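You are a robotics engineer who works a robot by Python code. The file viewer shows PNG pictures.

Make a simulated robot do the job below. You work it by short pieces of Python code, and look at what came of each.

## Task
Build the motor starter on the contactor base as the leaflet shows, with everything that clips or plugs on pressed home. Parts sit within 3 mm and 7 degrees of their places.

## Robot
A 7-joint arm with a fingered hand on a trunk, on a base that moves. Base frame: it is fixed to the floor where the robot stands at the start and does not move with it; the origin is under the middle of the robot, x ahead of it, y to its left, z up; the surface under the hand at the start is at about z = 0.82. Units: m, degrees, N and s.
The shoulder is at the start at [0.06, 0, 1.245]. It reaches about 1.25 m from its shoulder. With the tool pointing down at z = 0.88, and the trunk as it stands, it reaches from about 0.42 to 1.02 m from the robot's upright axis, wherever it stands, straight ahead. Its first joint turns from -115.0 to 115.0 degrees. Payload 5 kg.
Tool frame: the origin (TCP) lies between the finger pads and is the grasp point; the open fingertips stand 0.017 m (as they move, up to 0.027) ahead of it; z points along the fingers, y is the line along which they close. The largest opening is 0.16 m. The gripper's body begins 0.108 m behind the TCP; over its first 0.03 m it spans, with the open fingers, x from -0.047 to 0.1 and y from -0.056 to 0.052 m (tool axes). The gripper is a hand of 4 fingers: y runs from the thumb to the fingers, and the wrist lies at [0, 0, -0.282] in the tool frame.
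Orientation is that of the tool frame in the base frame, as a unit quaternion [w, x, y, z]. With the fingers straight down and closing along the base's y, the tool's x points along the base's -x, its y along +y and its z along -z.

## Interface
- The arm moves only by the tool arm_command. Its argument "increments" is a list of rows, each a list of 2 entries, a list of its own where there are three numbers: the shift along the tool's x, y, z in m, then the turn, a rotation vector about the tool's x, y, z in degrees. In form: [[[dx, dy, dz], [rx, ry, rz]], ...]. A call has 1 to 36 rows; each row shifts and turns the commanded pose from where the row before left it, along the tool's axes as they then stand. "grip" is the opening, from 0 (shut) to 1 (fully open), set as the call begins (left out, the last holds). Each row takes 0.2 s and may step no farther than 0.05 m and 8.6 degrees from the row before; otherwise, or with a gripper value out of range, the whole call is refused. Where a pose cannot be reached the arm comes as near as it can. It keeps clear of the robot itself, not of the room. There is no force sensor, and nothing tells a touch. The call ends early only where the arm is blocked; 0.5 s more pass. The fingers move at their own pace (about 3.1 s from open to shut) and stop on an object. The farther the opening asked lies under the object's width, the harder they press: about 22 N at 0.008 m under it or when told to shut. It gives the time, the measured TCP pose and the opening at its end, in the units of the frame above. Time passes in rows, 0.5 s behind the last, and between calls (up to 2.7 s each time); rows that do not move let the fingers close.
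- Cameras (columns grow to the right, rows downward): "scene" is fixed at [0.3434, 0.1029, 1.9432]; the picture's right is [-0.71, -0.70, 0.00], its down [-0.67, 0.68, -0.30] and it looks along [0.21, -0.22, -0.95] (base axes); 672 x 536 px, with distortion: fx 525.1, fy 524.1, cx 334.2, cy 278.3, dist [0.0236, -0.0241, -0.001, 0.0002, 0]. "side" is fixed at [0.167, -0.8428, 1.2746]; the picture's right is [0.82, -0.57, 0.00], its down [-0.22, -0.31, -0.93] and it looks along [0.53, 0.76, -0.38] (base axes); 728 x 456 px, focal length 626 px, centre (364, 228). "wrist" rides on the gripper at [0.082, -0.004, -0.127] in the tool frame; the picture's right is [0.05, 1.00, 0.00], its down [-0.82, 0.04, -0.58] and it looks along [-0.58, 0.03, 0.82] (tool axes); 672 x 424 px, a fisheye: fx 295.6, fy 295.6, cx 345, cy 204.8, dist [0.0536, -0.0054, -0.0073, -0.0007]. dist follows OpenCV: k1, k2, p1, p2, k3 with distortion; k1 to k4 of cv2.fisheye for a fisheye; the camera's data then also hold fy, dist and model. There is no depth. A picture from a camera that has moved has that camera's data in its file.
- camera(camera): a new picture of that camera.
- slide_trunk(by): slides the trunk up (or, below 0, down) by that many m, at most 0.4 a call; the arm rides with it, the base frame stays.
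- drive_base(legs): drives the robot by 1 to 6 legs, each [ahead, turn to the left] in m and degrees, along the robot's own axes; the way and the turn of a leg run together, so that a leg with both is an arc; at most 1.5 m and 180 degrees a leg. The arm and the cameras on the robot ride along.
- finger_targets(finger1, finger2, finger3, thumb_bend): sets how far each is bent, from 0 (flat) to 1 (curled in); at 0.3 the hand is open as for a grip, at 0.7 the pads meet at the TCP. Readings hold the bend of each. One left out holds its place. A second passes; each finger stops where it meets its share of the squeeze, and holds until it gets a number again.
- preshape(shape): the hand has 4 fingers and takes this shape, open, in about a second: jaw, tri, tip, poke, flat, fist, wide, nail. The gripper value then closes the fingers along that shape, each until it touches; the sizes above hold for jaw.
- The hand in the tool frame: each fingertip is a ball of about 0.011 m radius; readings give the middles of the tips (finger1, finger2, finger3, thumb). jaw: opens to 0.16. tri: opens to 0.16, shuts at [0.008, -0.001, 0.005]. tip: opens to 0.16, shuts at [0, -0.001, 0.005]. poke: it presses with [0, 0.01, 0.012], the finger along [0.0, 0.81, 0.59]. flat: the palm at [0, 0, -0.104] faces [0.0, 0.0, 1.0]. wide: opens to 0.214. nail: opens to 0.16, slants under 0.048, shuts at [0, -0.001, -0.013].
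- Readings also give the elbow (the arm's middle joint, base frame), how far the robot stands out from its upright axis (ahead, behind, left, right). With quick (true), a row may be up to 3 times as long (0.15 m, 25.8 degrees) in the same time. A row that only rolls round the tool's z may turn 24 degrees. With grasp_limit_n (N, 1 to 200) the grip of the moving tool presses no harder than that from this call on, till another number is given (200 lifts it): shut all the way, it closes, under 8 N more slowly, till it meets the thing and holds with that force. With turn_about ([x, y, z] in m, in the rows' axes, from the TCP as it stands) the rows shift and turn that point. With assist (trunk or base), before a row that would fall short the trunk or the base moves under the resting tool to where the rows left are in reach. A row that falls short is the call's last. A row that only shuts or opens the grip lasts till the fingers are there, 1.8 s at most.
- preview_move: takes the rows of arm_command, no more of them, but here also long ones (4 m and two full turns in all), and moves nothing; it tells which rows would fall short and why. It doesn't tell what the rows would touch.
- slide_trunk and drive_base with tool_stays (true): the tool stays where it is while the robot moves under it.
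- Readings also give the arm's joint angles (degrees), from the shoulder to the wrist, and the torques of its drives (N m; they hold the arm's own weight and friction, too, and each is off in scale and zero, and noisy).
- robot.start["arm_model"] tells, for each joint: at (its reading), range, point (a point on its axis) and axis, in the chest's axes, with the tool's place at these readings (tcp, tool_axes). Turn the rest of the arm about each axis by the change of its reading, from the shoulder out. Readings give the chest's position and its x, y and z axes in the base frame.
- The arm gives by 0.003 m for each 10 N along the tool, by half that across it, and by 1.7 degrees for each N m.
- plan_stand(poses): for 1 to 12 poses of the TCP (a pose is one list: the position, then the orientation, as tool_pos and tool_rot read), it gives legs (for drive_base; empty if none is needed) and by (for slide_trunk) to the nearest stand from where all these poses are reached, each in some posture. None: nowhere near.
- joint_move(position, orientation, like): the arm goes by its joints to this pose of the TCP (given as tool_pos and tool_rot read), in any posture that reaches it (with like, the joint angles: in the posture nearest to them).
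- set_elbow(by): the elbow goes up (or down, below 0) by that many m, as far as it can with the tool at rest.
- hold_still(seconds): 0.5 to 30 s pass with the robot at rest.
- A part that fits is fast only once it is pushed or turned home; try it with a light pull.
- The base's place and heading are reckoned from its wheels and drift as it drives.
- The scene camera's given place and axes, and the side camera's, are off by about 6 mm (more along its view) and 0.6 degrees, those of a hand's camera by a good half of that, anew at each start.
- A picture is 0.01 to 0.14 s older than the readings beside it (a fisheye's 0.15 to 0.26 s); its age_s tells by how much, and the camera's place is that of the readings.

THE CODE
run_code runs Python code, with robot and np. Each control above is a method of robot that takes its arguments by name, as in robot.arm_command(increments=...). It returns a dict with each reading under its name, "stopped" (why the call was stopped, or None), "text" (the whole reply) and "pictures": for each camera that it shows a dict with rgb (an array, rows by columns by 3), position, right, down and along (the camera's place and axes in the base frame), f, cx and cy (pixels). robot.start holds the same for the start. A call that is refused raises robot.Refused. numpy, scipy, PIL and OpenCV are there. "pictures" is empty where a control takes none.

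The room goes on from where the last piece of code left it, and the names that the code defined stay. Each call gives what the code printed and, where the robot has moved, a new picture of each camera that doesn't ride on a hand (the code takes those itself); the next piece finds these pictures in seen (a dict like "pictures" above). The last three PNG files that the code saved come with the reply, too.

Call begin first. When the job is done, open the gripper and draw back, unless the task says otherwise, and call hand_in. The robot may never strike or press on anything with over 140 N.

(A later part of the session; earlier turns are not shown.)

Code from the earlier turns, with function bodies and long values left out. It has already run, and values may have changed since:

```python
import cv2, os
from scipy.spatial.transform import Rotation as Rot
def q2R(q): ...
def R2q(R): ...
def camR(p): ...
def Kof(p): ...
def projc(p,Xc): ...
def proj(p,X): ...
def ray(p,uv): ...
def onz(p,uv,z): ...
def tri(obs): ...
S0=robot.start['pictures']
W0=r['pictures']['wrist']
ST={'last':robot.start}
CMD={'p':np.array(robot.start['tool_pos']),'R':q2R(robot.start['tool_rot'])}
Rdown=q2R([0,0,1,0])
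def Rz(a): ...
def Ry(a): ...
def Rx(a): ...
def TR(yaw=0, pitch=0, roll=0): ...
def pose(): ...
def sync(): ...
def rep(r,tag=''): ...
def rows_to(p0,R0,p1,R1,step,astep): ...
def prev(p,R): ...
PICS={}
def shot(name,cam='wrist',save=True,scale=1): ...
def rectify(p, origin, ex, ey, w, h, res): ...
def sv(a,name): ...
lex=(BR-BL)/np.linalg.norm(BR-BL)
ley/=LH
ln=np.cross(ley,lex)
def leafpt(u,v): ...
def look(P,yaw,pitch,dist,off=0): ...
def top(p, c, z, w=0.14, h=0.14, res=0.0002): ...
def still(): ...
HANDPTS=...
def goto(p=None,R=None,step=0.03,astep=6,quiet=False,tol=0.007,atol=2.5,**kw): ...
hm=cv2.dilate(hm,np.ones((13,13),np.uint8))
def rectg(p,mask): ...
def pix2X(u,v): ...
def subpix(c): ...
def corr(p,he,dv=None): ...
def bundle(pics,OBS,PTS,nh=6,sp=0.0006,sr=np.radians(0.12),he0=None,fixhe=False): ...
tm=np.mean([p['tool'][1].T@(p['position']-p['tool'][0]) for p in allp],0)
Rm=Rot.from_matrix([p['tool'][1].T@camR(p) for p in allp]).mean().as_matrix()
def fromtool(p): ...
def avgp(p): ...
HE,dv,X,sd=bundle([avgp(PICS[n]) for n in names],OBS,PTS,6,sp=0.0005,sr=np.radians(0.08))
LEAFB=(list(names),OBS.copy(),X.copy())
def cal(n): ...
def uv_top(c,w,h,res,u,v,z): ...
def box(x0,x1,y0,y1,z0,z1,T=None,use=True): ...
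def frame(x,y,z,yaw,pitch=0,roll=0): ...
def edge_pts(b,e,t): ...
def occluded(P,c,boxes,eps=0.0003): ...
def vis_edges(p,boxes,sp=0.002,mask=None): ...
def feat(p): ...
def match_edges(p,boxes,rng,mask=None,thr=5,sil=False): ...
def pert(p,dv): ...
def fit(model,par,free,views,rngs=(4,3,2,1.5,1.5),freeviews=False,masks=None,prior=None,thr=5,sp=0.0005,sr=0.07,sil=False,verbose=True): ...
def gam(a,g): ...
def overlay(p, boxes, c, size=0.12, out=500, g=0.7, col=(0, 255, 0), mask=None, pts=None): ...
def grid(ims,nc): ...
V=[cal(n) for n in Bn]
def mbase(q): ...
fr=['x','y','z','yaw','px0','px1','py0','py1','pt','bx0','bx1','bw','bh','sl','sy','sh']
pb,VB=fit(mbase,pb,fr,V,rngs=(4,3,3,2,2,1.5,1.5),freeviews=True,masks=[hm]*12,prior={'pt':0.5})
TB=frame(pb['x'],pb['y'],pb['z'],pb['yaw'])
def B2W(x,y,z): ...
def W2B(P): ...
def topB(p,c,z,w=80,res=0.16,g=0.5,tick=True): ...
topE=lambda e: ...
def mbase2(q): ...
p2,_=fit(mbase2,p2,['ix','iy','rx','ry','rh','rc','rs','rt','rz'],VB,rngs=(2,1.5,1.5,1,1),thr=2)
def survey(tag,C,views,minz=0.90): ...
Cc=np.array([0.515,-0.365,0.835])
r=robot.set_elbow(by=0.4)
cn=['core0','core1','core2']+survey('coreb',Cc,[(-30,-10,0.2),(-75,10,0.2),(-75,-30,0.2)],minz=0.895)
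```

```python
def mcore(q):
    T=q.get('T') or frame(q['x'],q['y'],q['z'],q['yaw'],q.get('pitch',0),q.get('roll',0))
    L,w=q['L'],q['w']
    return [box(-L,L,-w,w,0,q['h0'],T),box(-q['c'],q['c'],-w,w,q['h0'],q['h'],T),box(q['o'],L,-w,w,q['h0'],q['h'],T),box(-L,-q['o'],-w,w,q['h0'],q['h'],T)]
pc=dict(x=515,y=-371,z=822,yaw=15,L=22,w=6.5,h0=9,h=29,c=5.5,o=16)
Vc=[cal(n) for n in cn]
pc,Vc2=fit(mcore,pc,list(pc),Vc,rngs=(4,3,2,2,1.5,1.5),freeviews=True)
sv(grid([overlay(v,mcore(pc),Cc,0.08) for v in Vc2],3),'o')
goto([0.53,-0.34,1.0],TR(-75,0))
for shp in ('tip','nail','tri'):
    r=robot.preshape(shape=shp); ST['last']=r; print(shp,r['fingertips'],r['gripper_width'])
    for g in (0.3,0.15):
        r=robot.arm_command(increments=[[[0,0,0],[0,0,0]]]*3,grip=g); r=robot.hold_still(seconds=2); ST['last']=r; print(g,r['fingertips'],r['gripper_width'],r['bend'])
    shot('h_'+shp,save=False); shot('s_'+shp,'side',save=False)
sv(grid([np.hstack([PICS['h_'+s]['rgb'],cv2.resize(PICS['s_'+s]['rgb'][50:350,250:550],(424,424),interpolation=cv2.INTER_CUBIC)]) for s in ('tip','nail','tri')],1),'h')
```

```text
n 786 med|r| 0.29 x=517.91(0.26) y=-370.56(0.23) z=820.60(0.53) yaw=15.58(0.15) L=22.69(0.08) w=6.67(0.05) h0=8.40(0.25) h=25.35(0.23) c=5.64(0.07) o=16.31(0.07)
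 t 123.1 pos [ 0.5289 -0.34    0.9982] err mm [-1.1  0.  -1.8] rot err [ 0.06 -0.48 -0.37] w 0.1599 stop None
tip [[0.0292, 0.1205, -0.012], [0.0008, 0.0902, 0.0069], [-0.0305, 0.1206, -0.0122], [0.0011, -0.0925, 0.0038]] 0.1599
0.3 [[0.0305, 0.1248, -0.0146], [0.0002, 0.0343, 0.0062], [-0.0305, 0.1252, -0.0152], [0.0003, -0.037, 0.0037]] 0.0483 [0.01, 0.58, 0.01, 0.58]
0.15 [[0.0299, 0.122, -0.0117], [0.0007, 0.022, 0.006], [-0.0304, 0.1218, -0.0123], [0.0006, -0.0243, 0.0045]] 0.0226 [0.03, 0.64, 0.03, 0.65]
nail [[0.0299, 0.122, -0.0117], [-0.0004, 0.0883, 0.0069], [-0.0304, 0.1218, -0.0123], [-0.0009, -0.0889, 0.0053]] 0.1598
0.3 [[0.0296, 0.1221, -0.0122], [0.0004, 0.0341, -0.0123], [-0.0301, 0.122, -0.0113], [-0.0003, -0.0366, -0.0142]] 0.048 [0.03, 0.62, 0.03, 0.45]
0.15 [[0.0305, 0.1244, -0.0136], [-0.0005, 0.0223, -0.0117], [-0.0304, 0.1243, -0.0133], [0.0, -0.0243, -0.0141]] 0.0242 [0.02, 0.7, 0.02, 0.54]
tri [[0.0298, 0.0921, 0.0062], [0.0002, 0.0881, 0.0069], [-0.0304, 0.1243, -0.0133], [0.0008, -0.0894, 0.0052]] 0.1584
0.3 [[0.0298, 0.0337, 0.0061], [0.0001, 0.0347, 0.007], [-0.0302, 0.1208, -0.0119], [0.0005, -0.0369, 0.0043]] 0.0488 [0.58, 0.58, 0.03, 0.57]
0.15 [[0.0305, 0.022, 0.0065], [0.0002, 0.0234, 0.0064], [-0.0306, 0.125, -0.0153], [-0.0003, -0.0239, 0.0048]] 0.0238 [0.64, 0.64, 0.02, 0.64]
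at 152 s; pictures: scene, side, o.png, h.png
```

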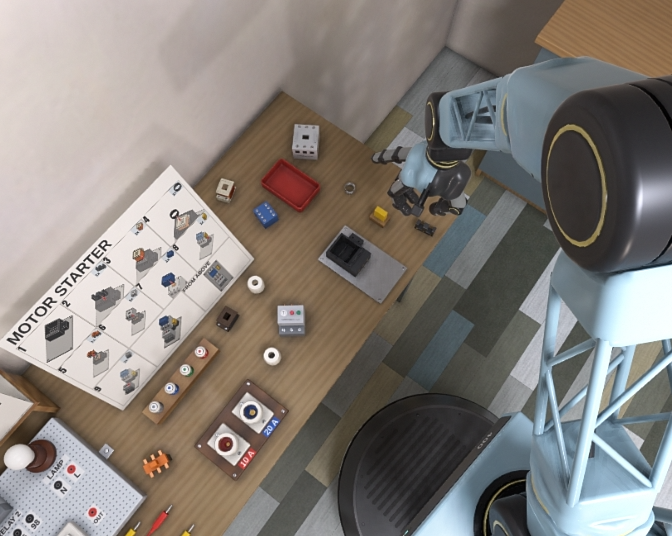

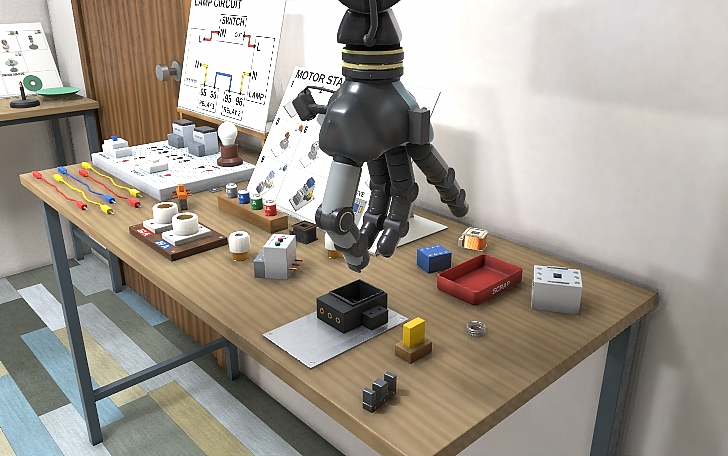

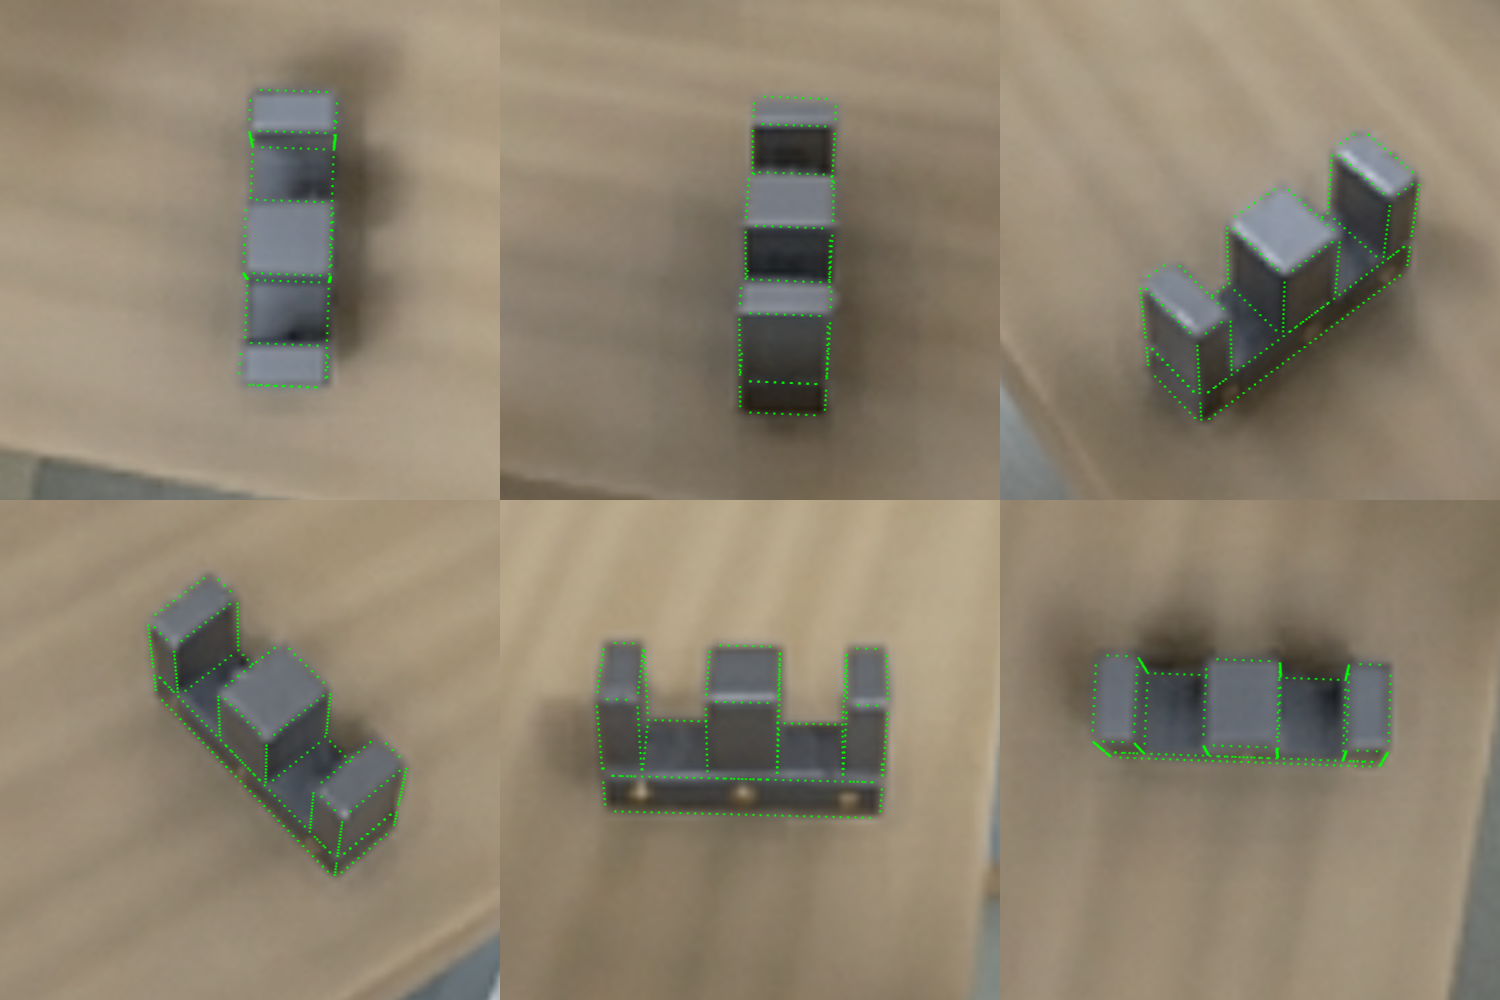

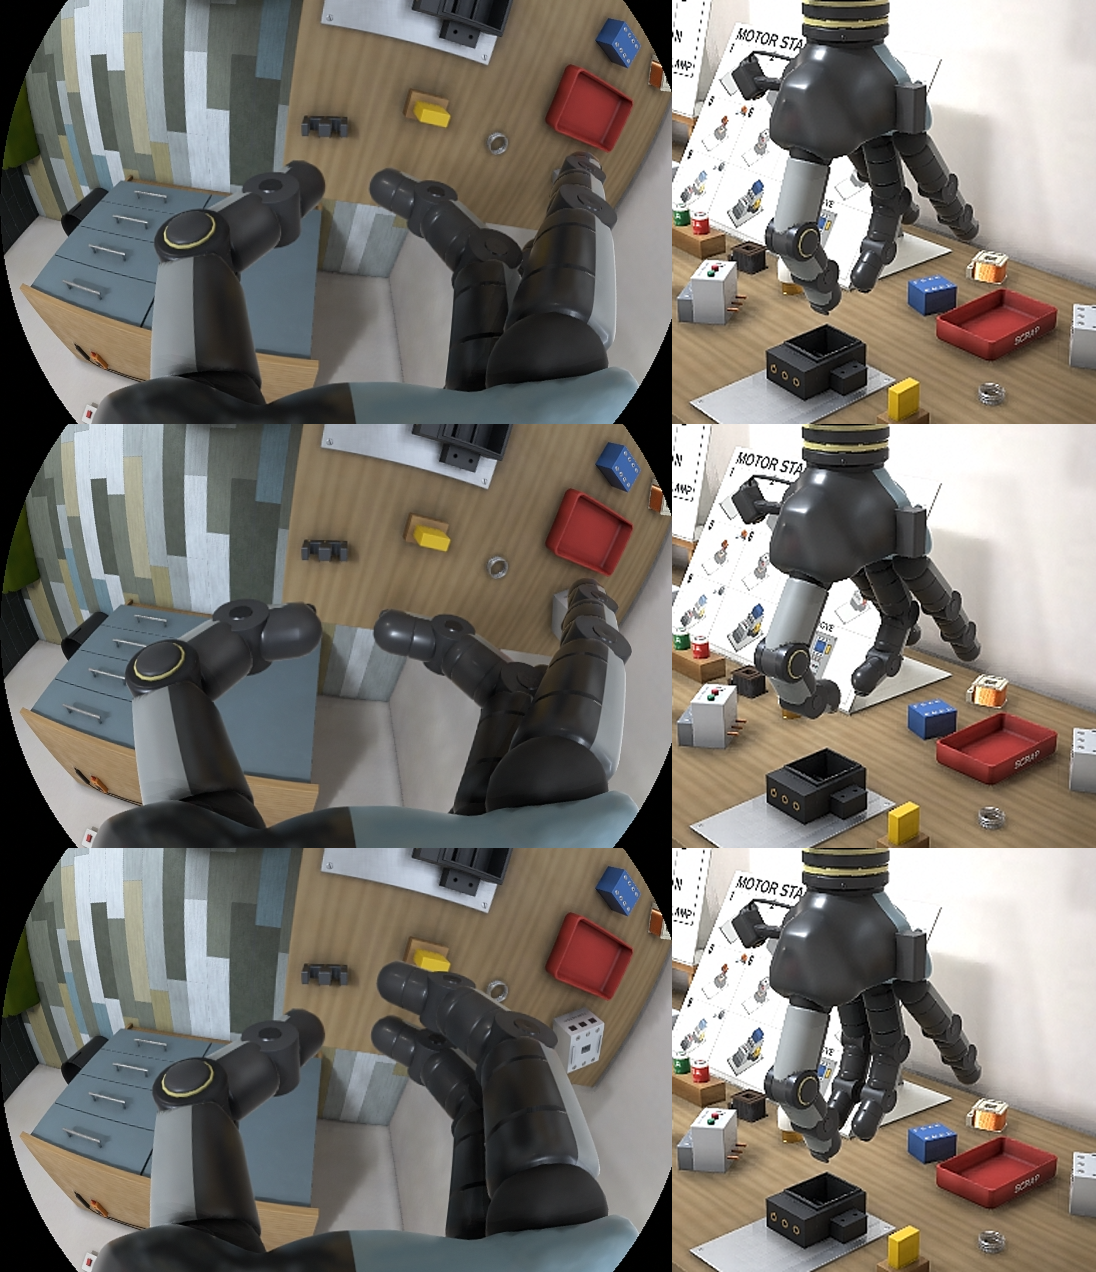

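```python
# side camera from leaflet patches + base edges
Xl=LEAFB[2]; c0=Xl.mean(0); U,S_,Vt=np.linalg.svd(Xl-c0); nl=Vt[2]*np.sign(Vt[2]@ln); print('leaf plane',c0,nl,S_/np.sqrt(len(Xl)))
lx=lex-nl*(lex@nl); lx/=np.linalg.norm(lx); ly=np.cross(lx,nl); ly*=np.sign(ly@ley)
fr_=robot.joint_move if False else None
sidep=PICS['s_tip']; 
side0=dict(S0['side']); side0['tool']=(B2W(0,0,0),np.eye(3))
clean=dict(seen['side'])
Vl=[corr(avgp(PICS[n]),HE) for n in LEAFB[0]]
print(onz(S0['scene'],[(480,173)],0.0),onz(S0['scene'],[(540,42)],0.85),onz(S0['scene'],[(283,92),(462,208)],0.821))
ims=[]
for s in ('tip','nail'):
    p=cal('h_'+s); P,R=p['tool']; c=P+R@np.array([0,0,-0.005])
    ims.append(overlay(p,[],c,0.11,700,g=0.55))
for s in ('tip','nail'):
    p=PICS['s_'+s]; P,R=p['tool']; c=P+R@np.array([0,0,-0.01])
    ims.append(overlay(p,[],c,0.11,700,g=0.55))
sv(grid(ims,2),'o')
```

```text
leaf plane [0.7963 0.1576 0.9562] [-0.8602 -0.1003  0.4999] [0.1054 0.075  0.0001]
[[ 0.6688 -1.091   0.    ]] [[ 0.6568 -0.9619  0.85  ]] [[ 1.0331 -0.416   0.821 ]
 [ 0.5025 -0.4864  0.821 ]]
at 152 s; pictures: o.png
```

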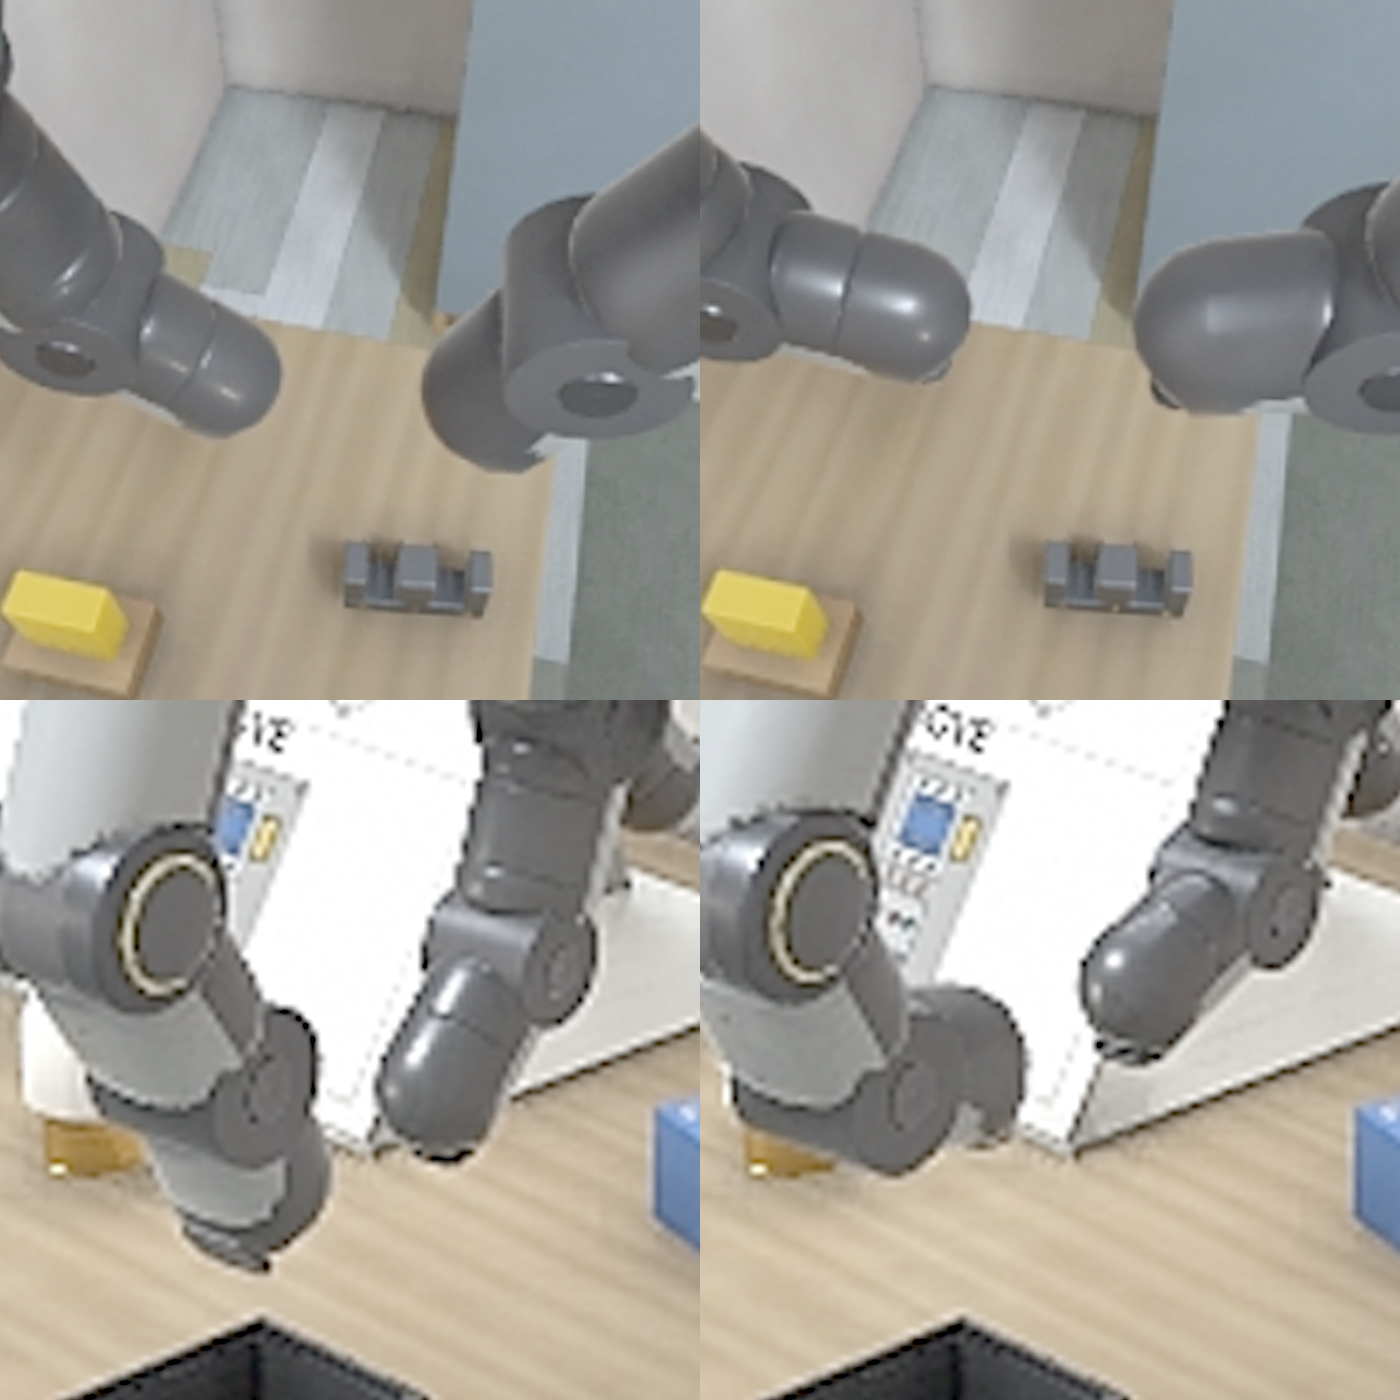

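```python
r=robot.preshape(shape='tip'); ST['last']=r
goto([0.50,-0.40,1.15],TR(-100,0),grip=0.085)
prev([0.375,-0.545,1.22],TR(-125,0))
goto([0.375,-0.545,1.22],TR(-125,0)); print(ST['last']['text'])
r=robot.hold_still(seconds=2.5); ST['last']=r; print(r['fingertips'],r['gripper_width'])
shot('p_tip','side',save=False); shot('pw_tip',save=False)
r=robot.preshape(shape='nail'); r=robot.arm_command(increments=[[[0,0,0],[0,0,0]]]*3,grip=0.085); r=robot.hold_still(seconds=3); ST['last']=r; print(r['fingertips'],r['gripper_width'])
shot('p_nail','side',save=False); shot('pw_nail',save=False)
r=robot.preshape(shape='tip'); r=robot.arm_command(increments=[[[0,0,0],[0,0,0]]]*3,grip=0.28); r=robot.hold_still(seconds=3); ST['last']=r; print(r['fingertips'],r['gripper_width'])
shot('p_tip45','side',save=False); shot('pw_tip45',save=False)
sv(grid([PICS[n]['rgb'] for n in ('p_tip','p_nail','p_tip45')],1),'o')
```

```text
t 154.7 pos [ 0.4964 -0.3984  1.1485] err mm [-3.6  1.6 -1.5] rot err [-0.1  -0.24 -0.14] w 0.0813 stop None
every row is in reach
fingertips at the last pose, as now bent (base frame): [[0.493, -0.591, 1.235], [0.404, -0.565, 1.213], [0.459, -0.64, 1.235], [0.329, -0.512, 1.215]]
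 t 156.9 pos [ 0.3728 -0.5445  1.2199] err mm [-2.2  0.5 -0.1] rot err [ 0.01 -0.51  0.03] w 0.014 stop None
t: 156.9
tool_pos: [0.3728, -0.5445, 1.2199]
tool_rot: [0.002, 0.887, 0.462, 0.004]
gripper_width: 0.014
shape: tip
bend: [0.02, 0.67, 0.02, 0.67]
fingertips: [[0.0304, 0.1231, -0.0121], [0.0, 0.0165, 0.0061], [-0.0297, 0.1247, -0.0153], [0.0003, -0.0197, 0.0037]]
joint angles: [41.5, 20.7, -23.5, 100.9, 9.8, 60.2, -33.6]
joint torques: [0.93, -40.52, -1.87, -12.63, 0.17, 0.07, 0.04]
elbow: [0.2082, -0.1549, 1.6929]
joints allow a turn about the tool's z of: [250.0, -150.0]
trunk travel left (down, up): [-0.594, 0.396]
robot x, y, heading: [0.0023, -0.0021, -0.2]
stands out: [0.509, 0.31, 0.35, 0.657]
chest position: [0.0005, 0.0005, 1.2388]
chest axes: [[1.0, 0.0001, -0.0002], [-0.0001, 1.0, 0.0003], [0.0002, -0.0003, 1.0]]
[[0.0304, 0.1231, -0.0121], [0.0, 0.0165, 0.0061], [-0.0297, 0.1247, -0.0153], [0.0003, -0.0197, 0.0037]] 0.014
[[0.0301, 0.1244, -0.0148], [-0.0004, 0.0177, -0.0126], [-0.0297, 0.1247, -0.0153], [0.0004, -0.0201, -0.0142]] 0.014
[[0.0301, 0.1244, -0.0148], [-0.0003, 0.0329, 0.0051], [-0.0304, 0.1225, -0.013], [0.0004, -0.0363, 0.0039]] 0.0466
at 175 s; pictures: scene, side, o.png
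```

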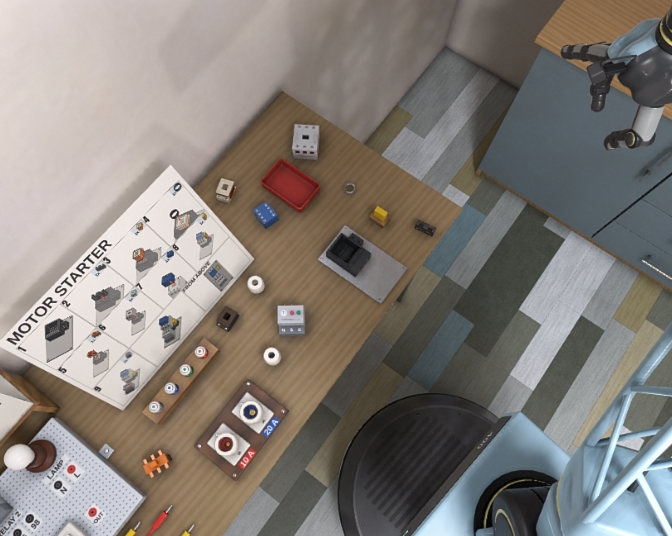

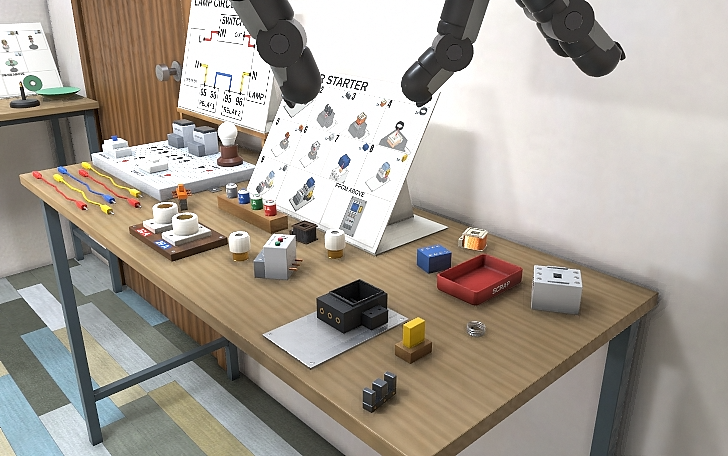

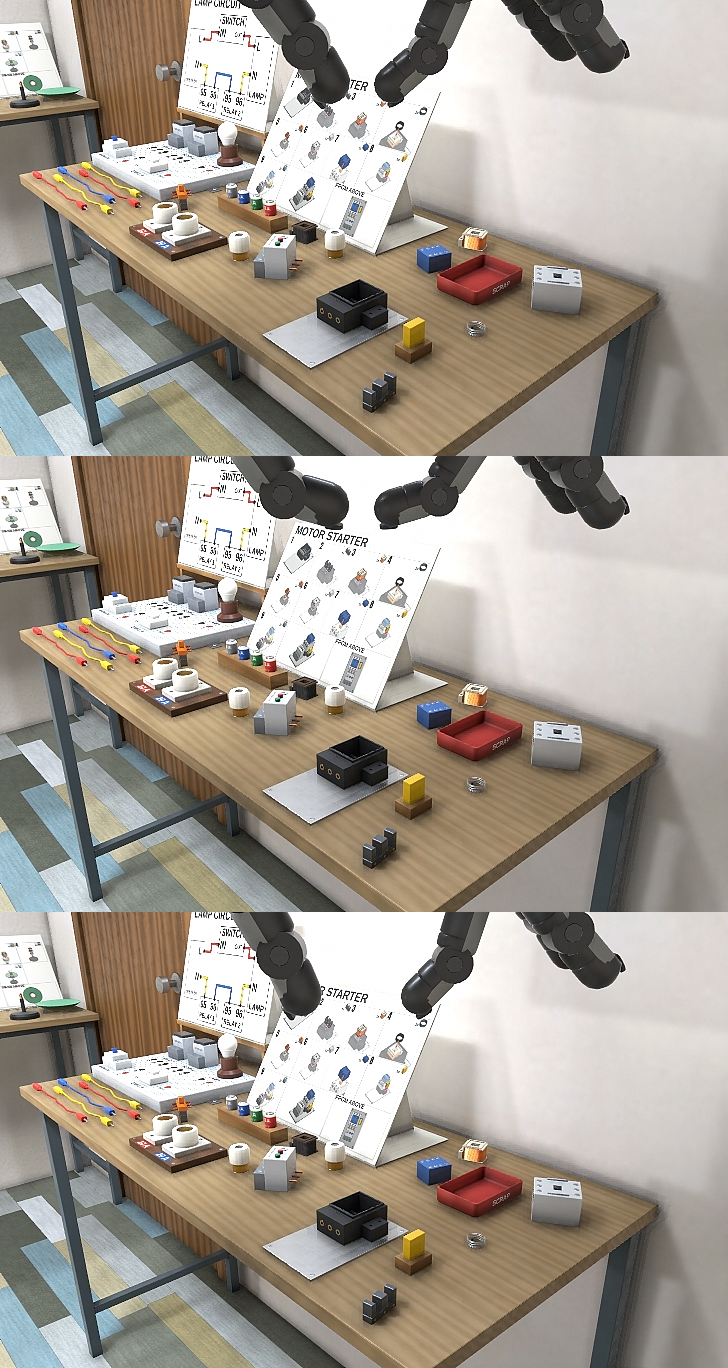

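```python
def ticks(im,res,step=5):
    im=im.copy(); h,w=im.shape[:2]
    for k in range(-200,201,step):
        a=int(round(w/2+k/res)); b=int(round(h/2+k/res))
        if 0<=a<w: im[::(2 if k==0 else 6) if k%10==0 else 16,a]=(255,0,0)
        if 0<=b<h: im[b,::(2 if k==0 else 6) if k%10==0 else 16]=(255,0,0)
    return im
ims=[]
for n in ('p_tip','p_nail','p_tip45'):
    p=PICS[n];P,R=p['tool']
    ims.append(ticks(gam(rectify(p,P,R[:,1],R[:,2],0.14,0.06,0.0001),0.7),0.1))
sv(grid(ims,1),'o')
```

```text
at 175 s; pictures: o.png
```

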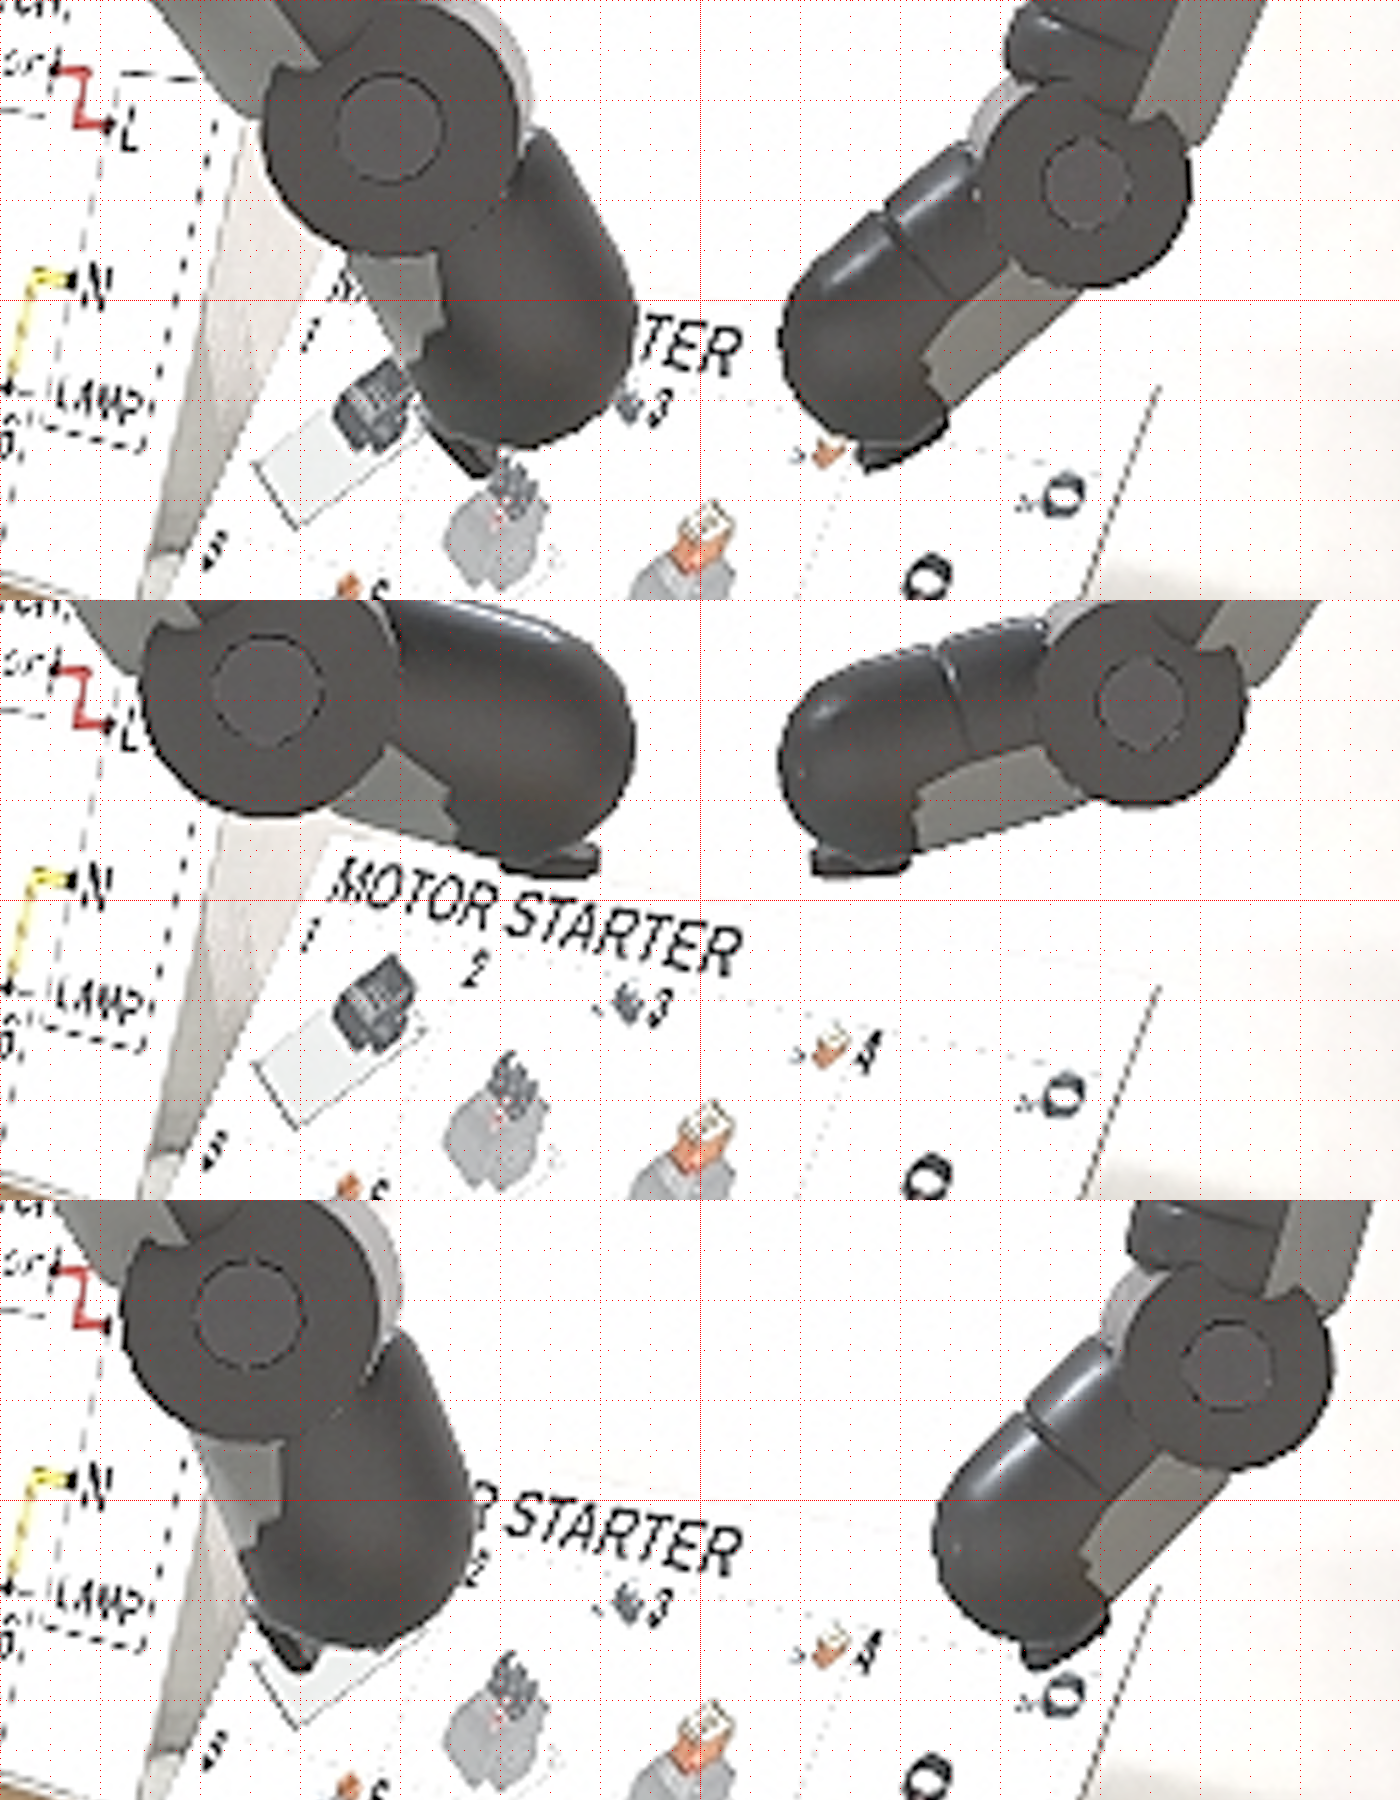

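```python
# camera pose in the tool frame (calibrated)
_q=corr(dict(position=tm.copy(),right=Rm[:,0],down=Rm[:,1],along=Rm[:,2],f=295.6,fy=295.6,cx=345.,cy=204.8,dist=W0['dist'],model='fisheye'),HE)
CT=_q; print(CT['position'],camR(CT))
def intool(n):
    q=dict(CT); q['rgb']=PICS[n]['rgb']; q['tool']=(np.zeros(3),np.eye(3)); return q
def sphere_pts(c,r,cam,n=48):
    d=c-cam; D=np.linalg.norm(d); d=d/D; a=np.cross(d,[0,1.,0]); a/=np.linalg.norm(a); b=np.cross(d,a); t=np.linspace(0,2*np.pi,n,endpoint=False)
    return c-d*r*r/D+np.sqrt(r*r-(r*r/D)**2)*(np.outer(np.cos(t),a)+np.outer(np.sin(t),b))
def ovtool(n,boxes=[],c=(0,0,0),size=0.09,out=700,g=0.6,balls=True,pts=None):
    p=intool(n); c=np.array(c,float); al=c-p['position']; D=np.linalg.norm(al); al/=D
    rt=np.array([0,-1.,0]); rt=rt-al*(rt@al); rt/=np.linalg.norm(rt); dn=np.cross(al,rt)
    im=gam(rectify(p,c,rt,dn,size*1.0001,size*1.0001,size/out),g).copy()
    def pj(P):
        d=P-p['position']; return np.c_[d@rt,d@dn]/(d@al)[:,None]*D/(size/out)+out/2
    def dots(P,col,r=8):
        for u,v in pj(np.atleast_2d(P)): cv2.circle(im,(int(u*16),int(v*16)),r,col,-1,cv2.LINE_AA,4)
    for bi,e,t,s in vis_edges(p,boxes,sp=0.0012): dots(edge_pts(boxes[bi],e,t),boxes[bi].get('col',(0,255,0)))
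    if balls:
        T=PICS[n]['tips']; dots(sphere_pts(T[1],0.0105,p['position']),(255,0,0),12); dots(sphere_pts(T[3],0.0125,p['position']),(255,0,0),12)
    if pts is not None: dots(pts,(255,0,255),20)
    return im
sv(grid([ovtool(n) for n in ('pw_tip','pw_nail','h_tip','h_nail')],2),'o')
```

```text
[ 0.0812 -0.0064 -0.1266] [[ 0.0601 -0.8135 -0.5785]
 [ 0.9982  0.0465  0.0384]
 [-0.0043 -0.5797  0.8148]]
at 175 s; pictures: o.png
```

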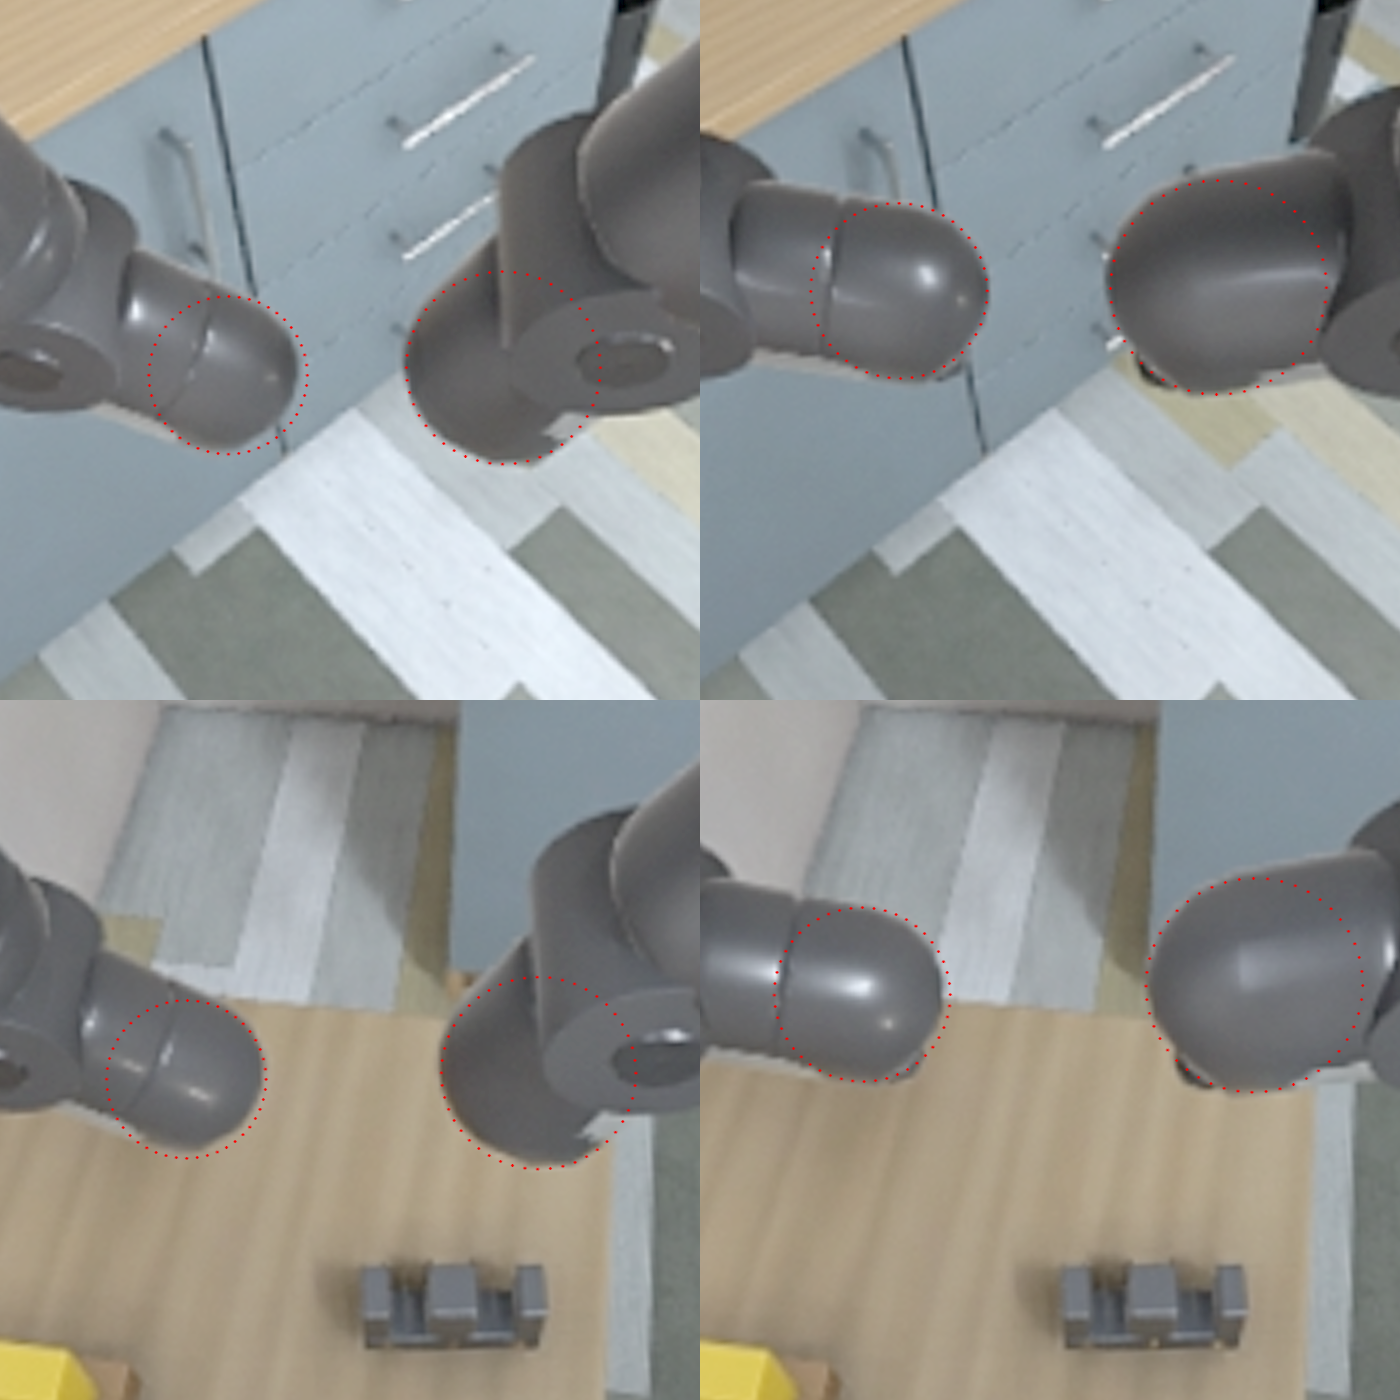

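```python
def tool_of(v):
    R=camR(v)@camR(CT).T; return v['position']-R@CT['position'],R
def handmask(n,grow=0.0015):
    T=PICS[n]['tips']; m=np.zeros((424,672),np.uint8); m[372:]=1; m[:,:25]=1;m[:,-25:]=1
    for i,t in enumerate(T):
        s=1 if i<3 else -1; r0=0.0105 if i<3 else 0.0125
        nail=t[2]<-0.006 and abs(t[1])<0.06
        j1=t+(np.array([0,s*0.025,-0.005]) if nail else np.array([0,s*0.018,-0.016]) if abs(t[1])<0.06 else np.array([0,s*0.004,-0.025]) if abs(t[1])<0.11 else np.array([0,-0.012,-0.022]))
        j2=np.array([t[0],s*(max(abs(j1[1])*0.45+0.035,0.05)+(0.012 if i==3 else 0)),-0.055]); j3=np.array([t[0],s*0.035,-0.105])
        for a,b,ra,rb in ((t,j1,r0,r0+0.003),(j1,j2,r0+0.004,r0+0.008),(j2,j3,r0+0.008,r0+0.008)):
            for u in np.linspace(0,1,8):
                cv2.fillConvexPoly(m,proj(CT,sphere_pts(a+(b-a)*u,ra+(rb-ra)*u+grow,CT['position'],20)).round().astype(np.int32),1)
    return m
def snap(n):
    still(); shot(n,save=False); shot(n+'s','side',save=False); return cal(n)
def locate(n,boxes,rngs=(4,3,2,1.5,1.5),verbose=False,**kw):
    _,vs=fit(lambda q:boxes,{},[],[cal(n)],rngs=rngs,freeviews=True,masks=[handmask(n)],verbose=verbose,**kw); return vs[0]
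def ypr(R): # yaw,pitch,roll as in TR
    e=Rot.from_matrix(R@Rdown.T).as_euler('ZYX',degrees=True); return np.array([e[0],-e[1],e[2]])
sd0=dict(S0['side']); sd0['tool']=(np.array([0.3,-0.6,1.1]),np.eye(3)); sd0['rgb']=PICS['p_nail']['rgb']
allm=mbase(pb)+mcore(pc)
print(proj(sd0,B2W(pb['px0'],pb['py0'],0)),proj(sd0,B2W(pb['px0'],pb['py1'],0)))
_,vs=fit(lambda q:allm,{},[],[sd0],rngs=(8,8,6,4,3,2,1.5,1),freeviews=True,sp=0.006,sr=0.6,sil=True)
SIDE=vs[0]; print(SIDE['position']-sd0['position'],Rot.from_matrix(camR(SIDE)@camR(sd0).T).as_rotvec(degrees=True))
sv(grid([overlay(SIDE,allm,[0.58,-0.21,0.83],0.22,600),overlay(SIDE,allm,Cc,0.08,600)],2),'o')
def sidev(n):
    q={k:v for k,v in SIDE.items() if k!='feat'}; q['rgb']=PICS[n+'s']['rgb']; return q
r=robot.preshape(shape='nail'); ST['last']=r
goto([0.50,-0.40,1.1],TR(-40,0),grip=0.1); goto([0.518,-0.37,0.93],TR(15.6,0)); print(ST['last']['joint angles'],ST['last']['elbow'])
goto([0.5179,-0.3706,0.866],step=0.015)
v=snap('c1'); v=locate('c1',mbase(pb)+mcore(pc),verbose=True); P,R=tool_of(v); print(P,ypr(R),tool_of(cal('c1'))[0])
m=handmask('c1'); a=PICS['c1']['rgb'].copy(); a[m>0,0]=200; sv(a,'m')
sv(grid([overlay(v,allm,[0.518,-0.37,0.845],0.09,600),overlay(sidev('c1'),allm,[0.518,-0.37,0.85],0.09,600)],2),'o2')
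```

```text
[[310.3205 368.3404]] [[262.5488 334.9234]]
n 485 med|r| 0.18 
[-0.0008  0.0022 -0.0012] [-0.0563  0.0532 -0.2014]
 t 179.1 pos [ 0.4988 -0.3988  1.0993] err mm [-1.2  1.2 -0.7] rot err [-0.03  0.25  0.01] w 0.0173 stop None
 t 181.6 pos [ 0.5186 -0.3672  0.9284] err mm [ 0.6  2.8 -1.6] rot err [-0.13  0.1   0.14] w 0.0166 stop None
[45.7, 38.7, 8.8, 115.2, -12.6, 27.0, -133.3] [0.3056, -0.2441, 1.6034]
 t 183.1 pos [ 0.518  -0.3721  0.8646] err mm [ 0.1 -1.5 -1.4] rot err [-0.13  0.1  -0.2 ] w 0.0166 stop None
n 279 med|r| 0.19 
[ 0.5176 -0.3705  0.8639] [15.4921 -0.0703 -0.0683] [ 0.5182 -0.3713  0.8646]
at 184 s; pictures: scene, side, o.png, m.png, o2.png
```

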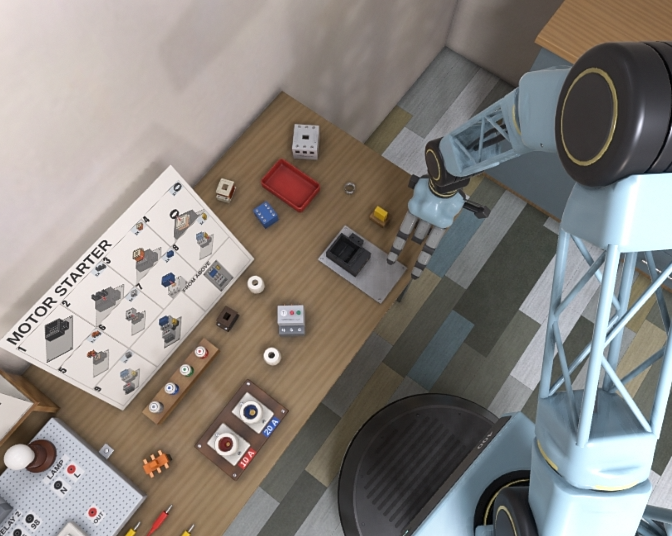

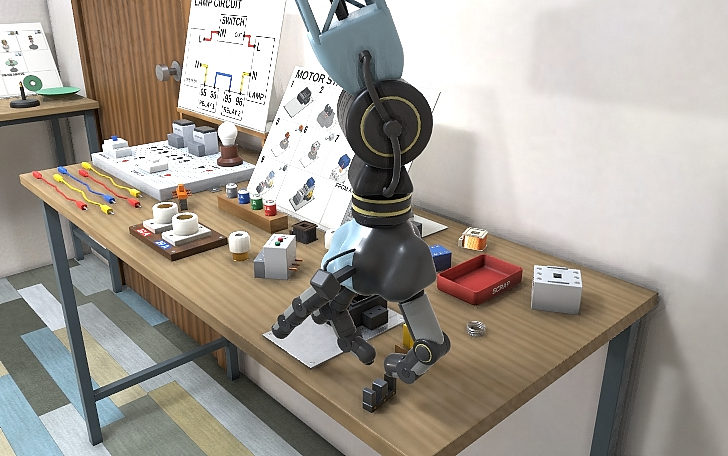

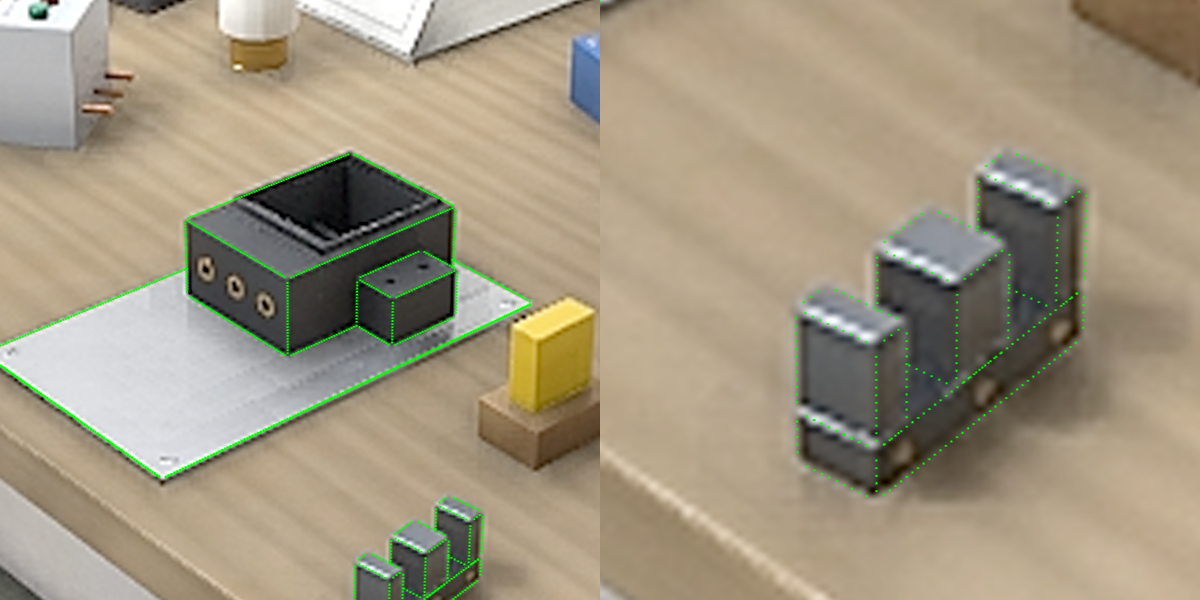

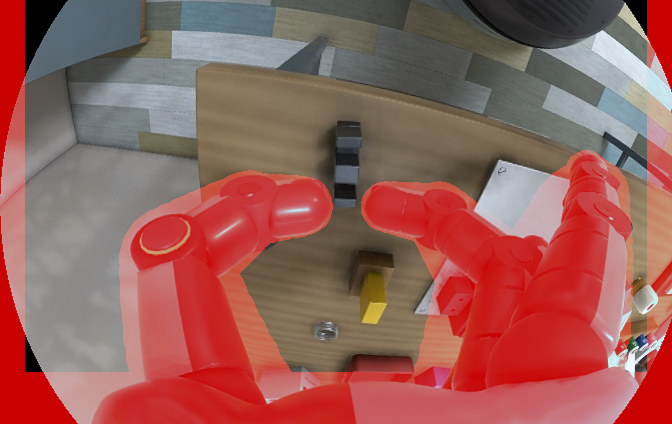

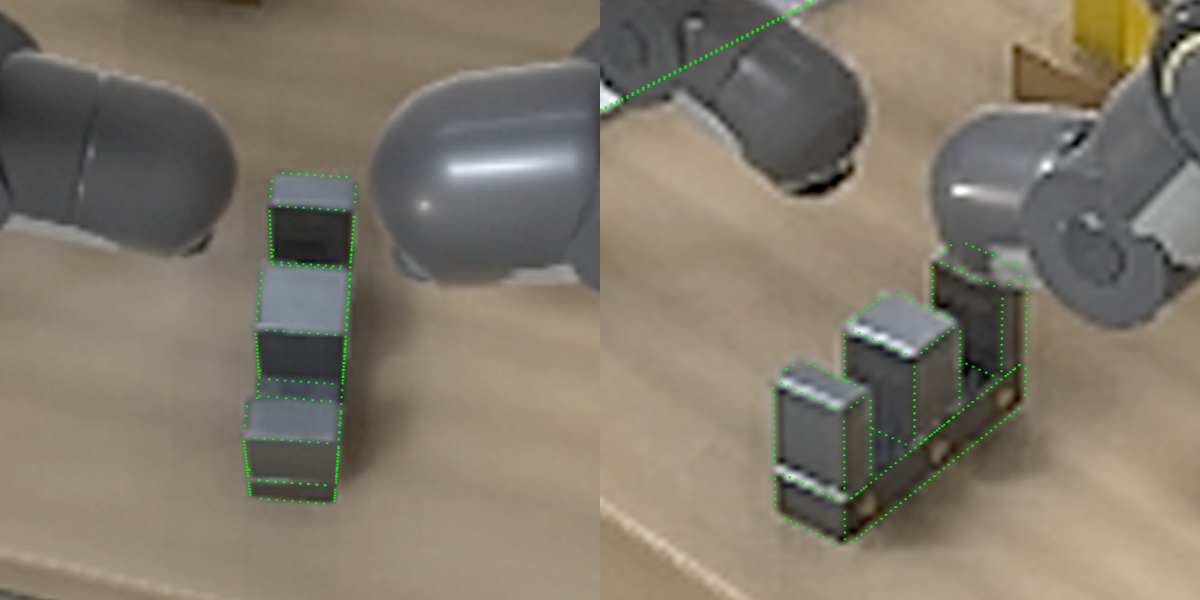

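```python
def nudge(d,dR=None,step=0.004,**kw):
    return goto(CMD['p']+np.array(d),CMD['R'] if dR is None else dR@CMD['R'],step=step,**kw)
nudge([0.0003,0,-0.015],step=0.005)
v=snap('c2'); v=locate('c2',mbase(pb)+mcore(pc),verbose=True); P,R=tool_of(v); print(P,ypr(R),tool_of(cal('c2'))[0])
tgt=np.array([0.5179,-0.3704,0.8423]); d=tgt-P; print(d)
assert np.linalg.norm(d[:2])<0.002
nudge(d,step=0.003)
v=snap('c3'); v=locate('c3',mbase(pb)+mcore(pc),verbose=True); P,R=tool_of(v); print(P,ypr(R),tool_of(cal('c3'))[0])
sv(grid([overlay(v,allm,[0.518,-0.37,0.84],0.07,700),overlay(sidev('c3'),allm,[0.518,-0.37,0.845],0.07,700)],2),'o2')
```

```text
t 184.9 pos [ 0.5151 -0.3712  0.8487] err mm [-3.1 -0.6 -2.3] rot err [-0.13  0.1  -0.2 ] w 0.0166 stop None
n 221 med|r| 0.24 
[ 0.5163 -0.3705  0.8486] [15.4856 -0.1235 -0.0739] [ 0.5161 -0.3713  0.8486]
[ 0.0016  0.0001 -0.0063]
 t 186.2 pos [ 0.518  -0.3704  0.8437] err mm [-1.8  0.1 -1. ] rot err [-0.13  0.1  -0.2 ] w 0.0166 stop None
n 195 med|r| 0.23 
[ 0.5186 -0.3703  0.8432] [15.5044 -0.0933 -0.1344] [ 0.5185 -0.3701  0.844 ]
at 187 s; pictures: scene, side, o2.png
```

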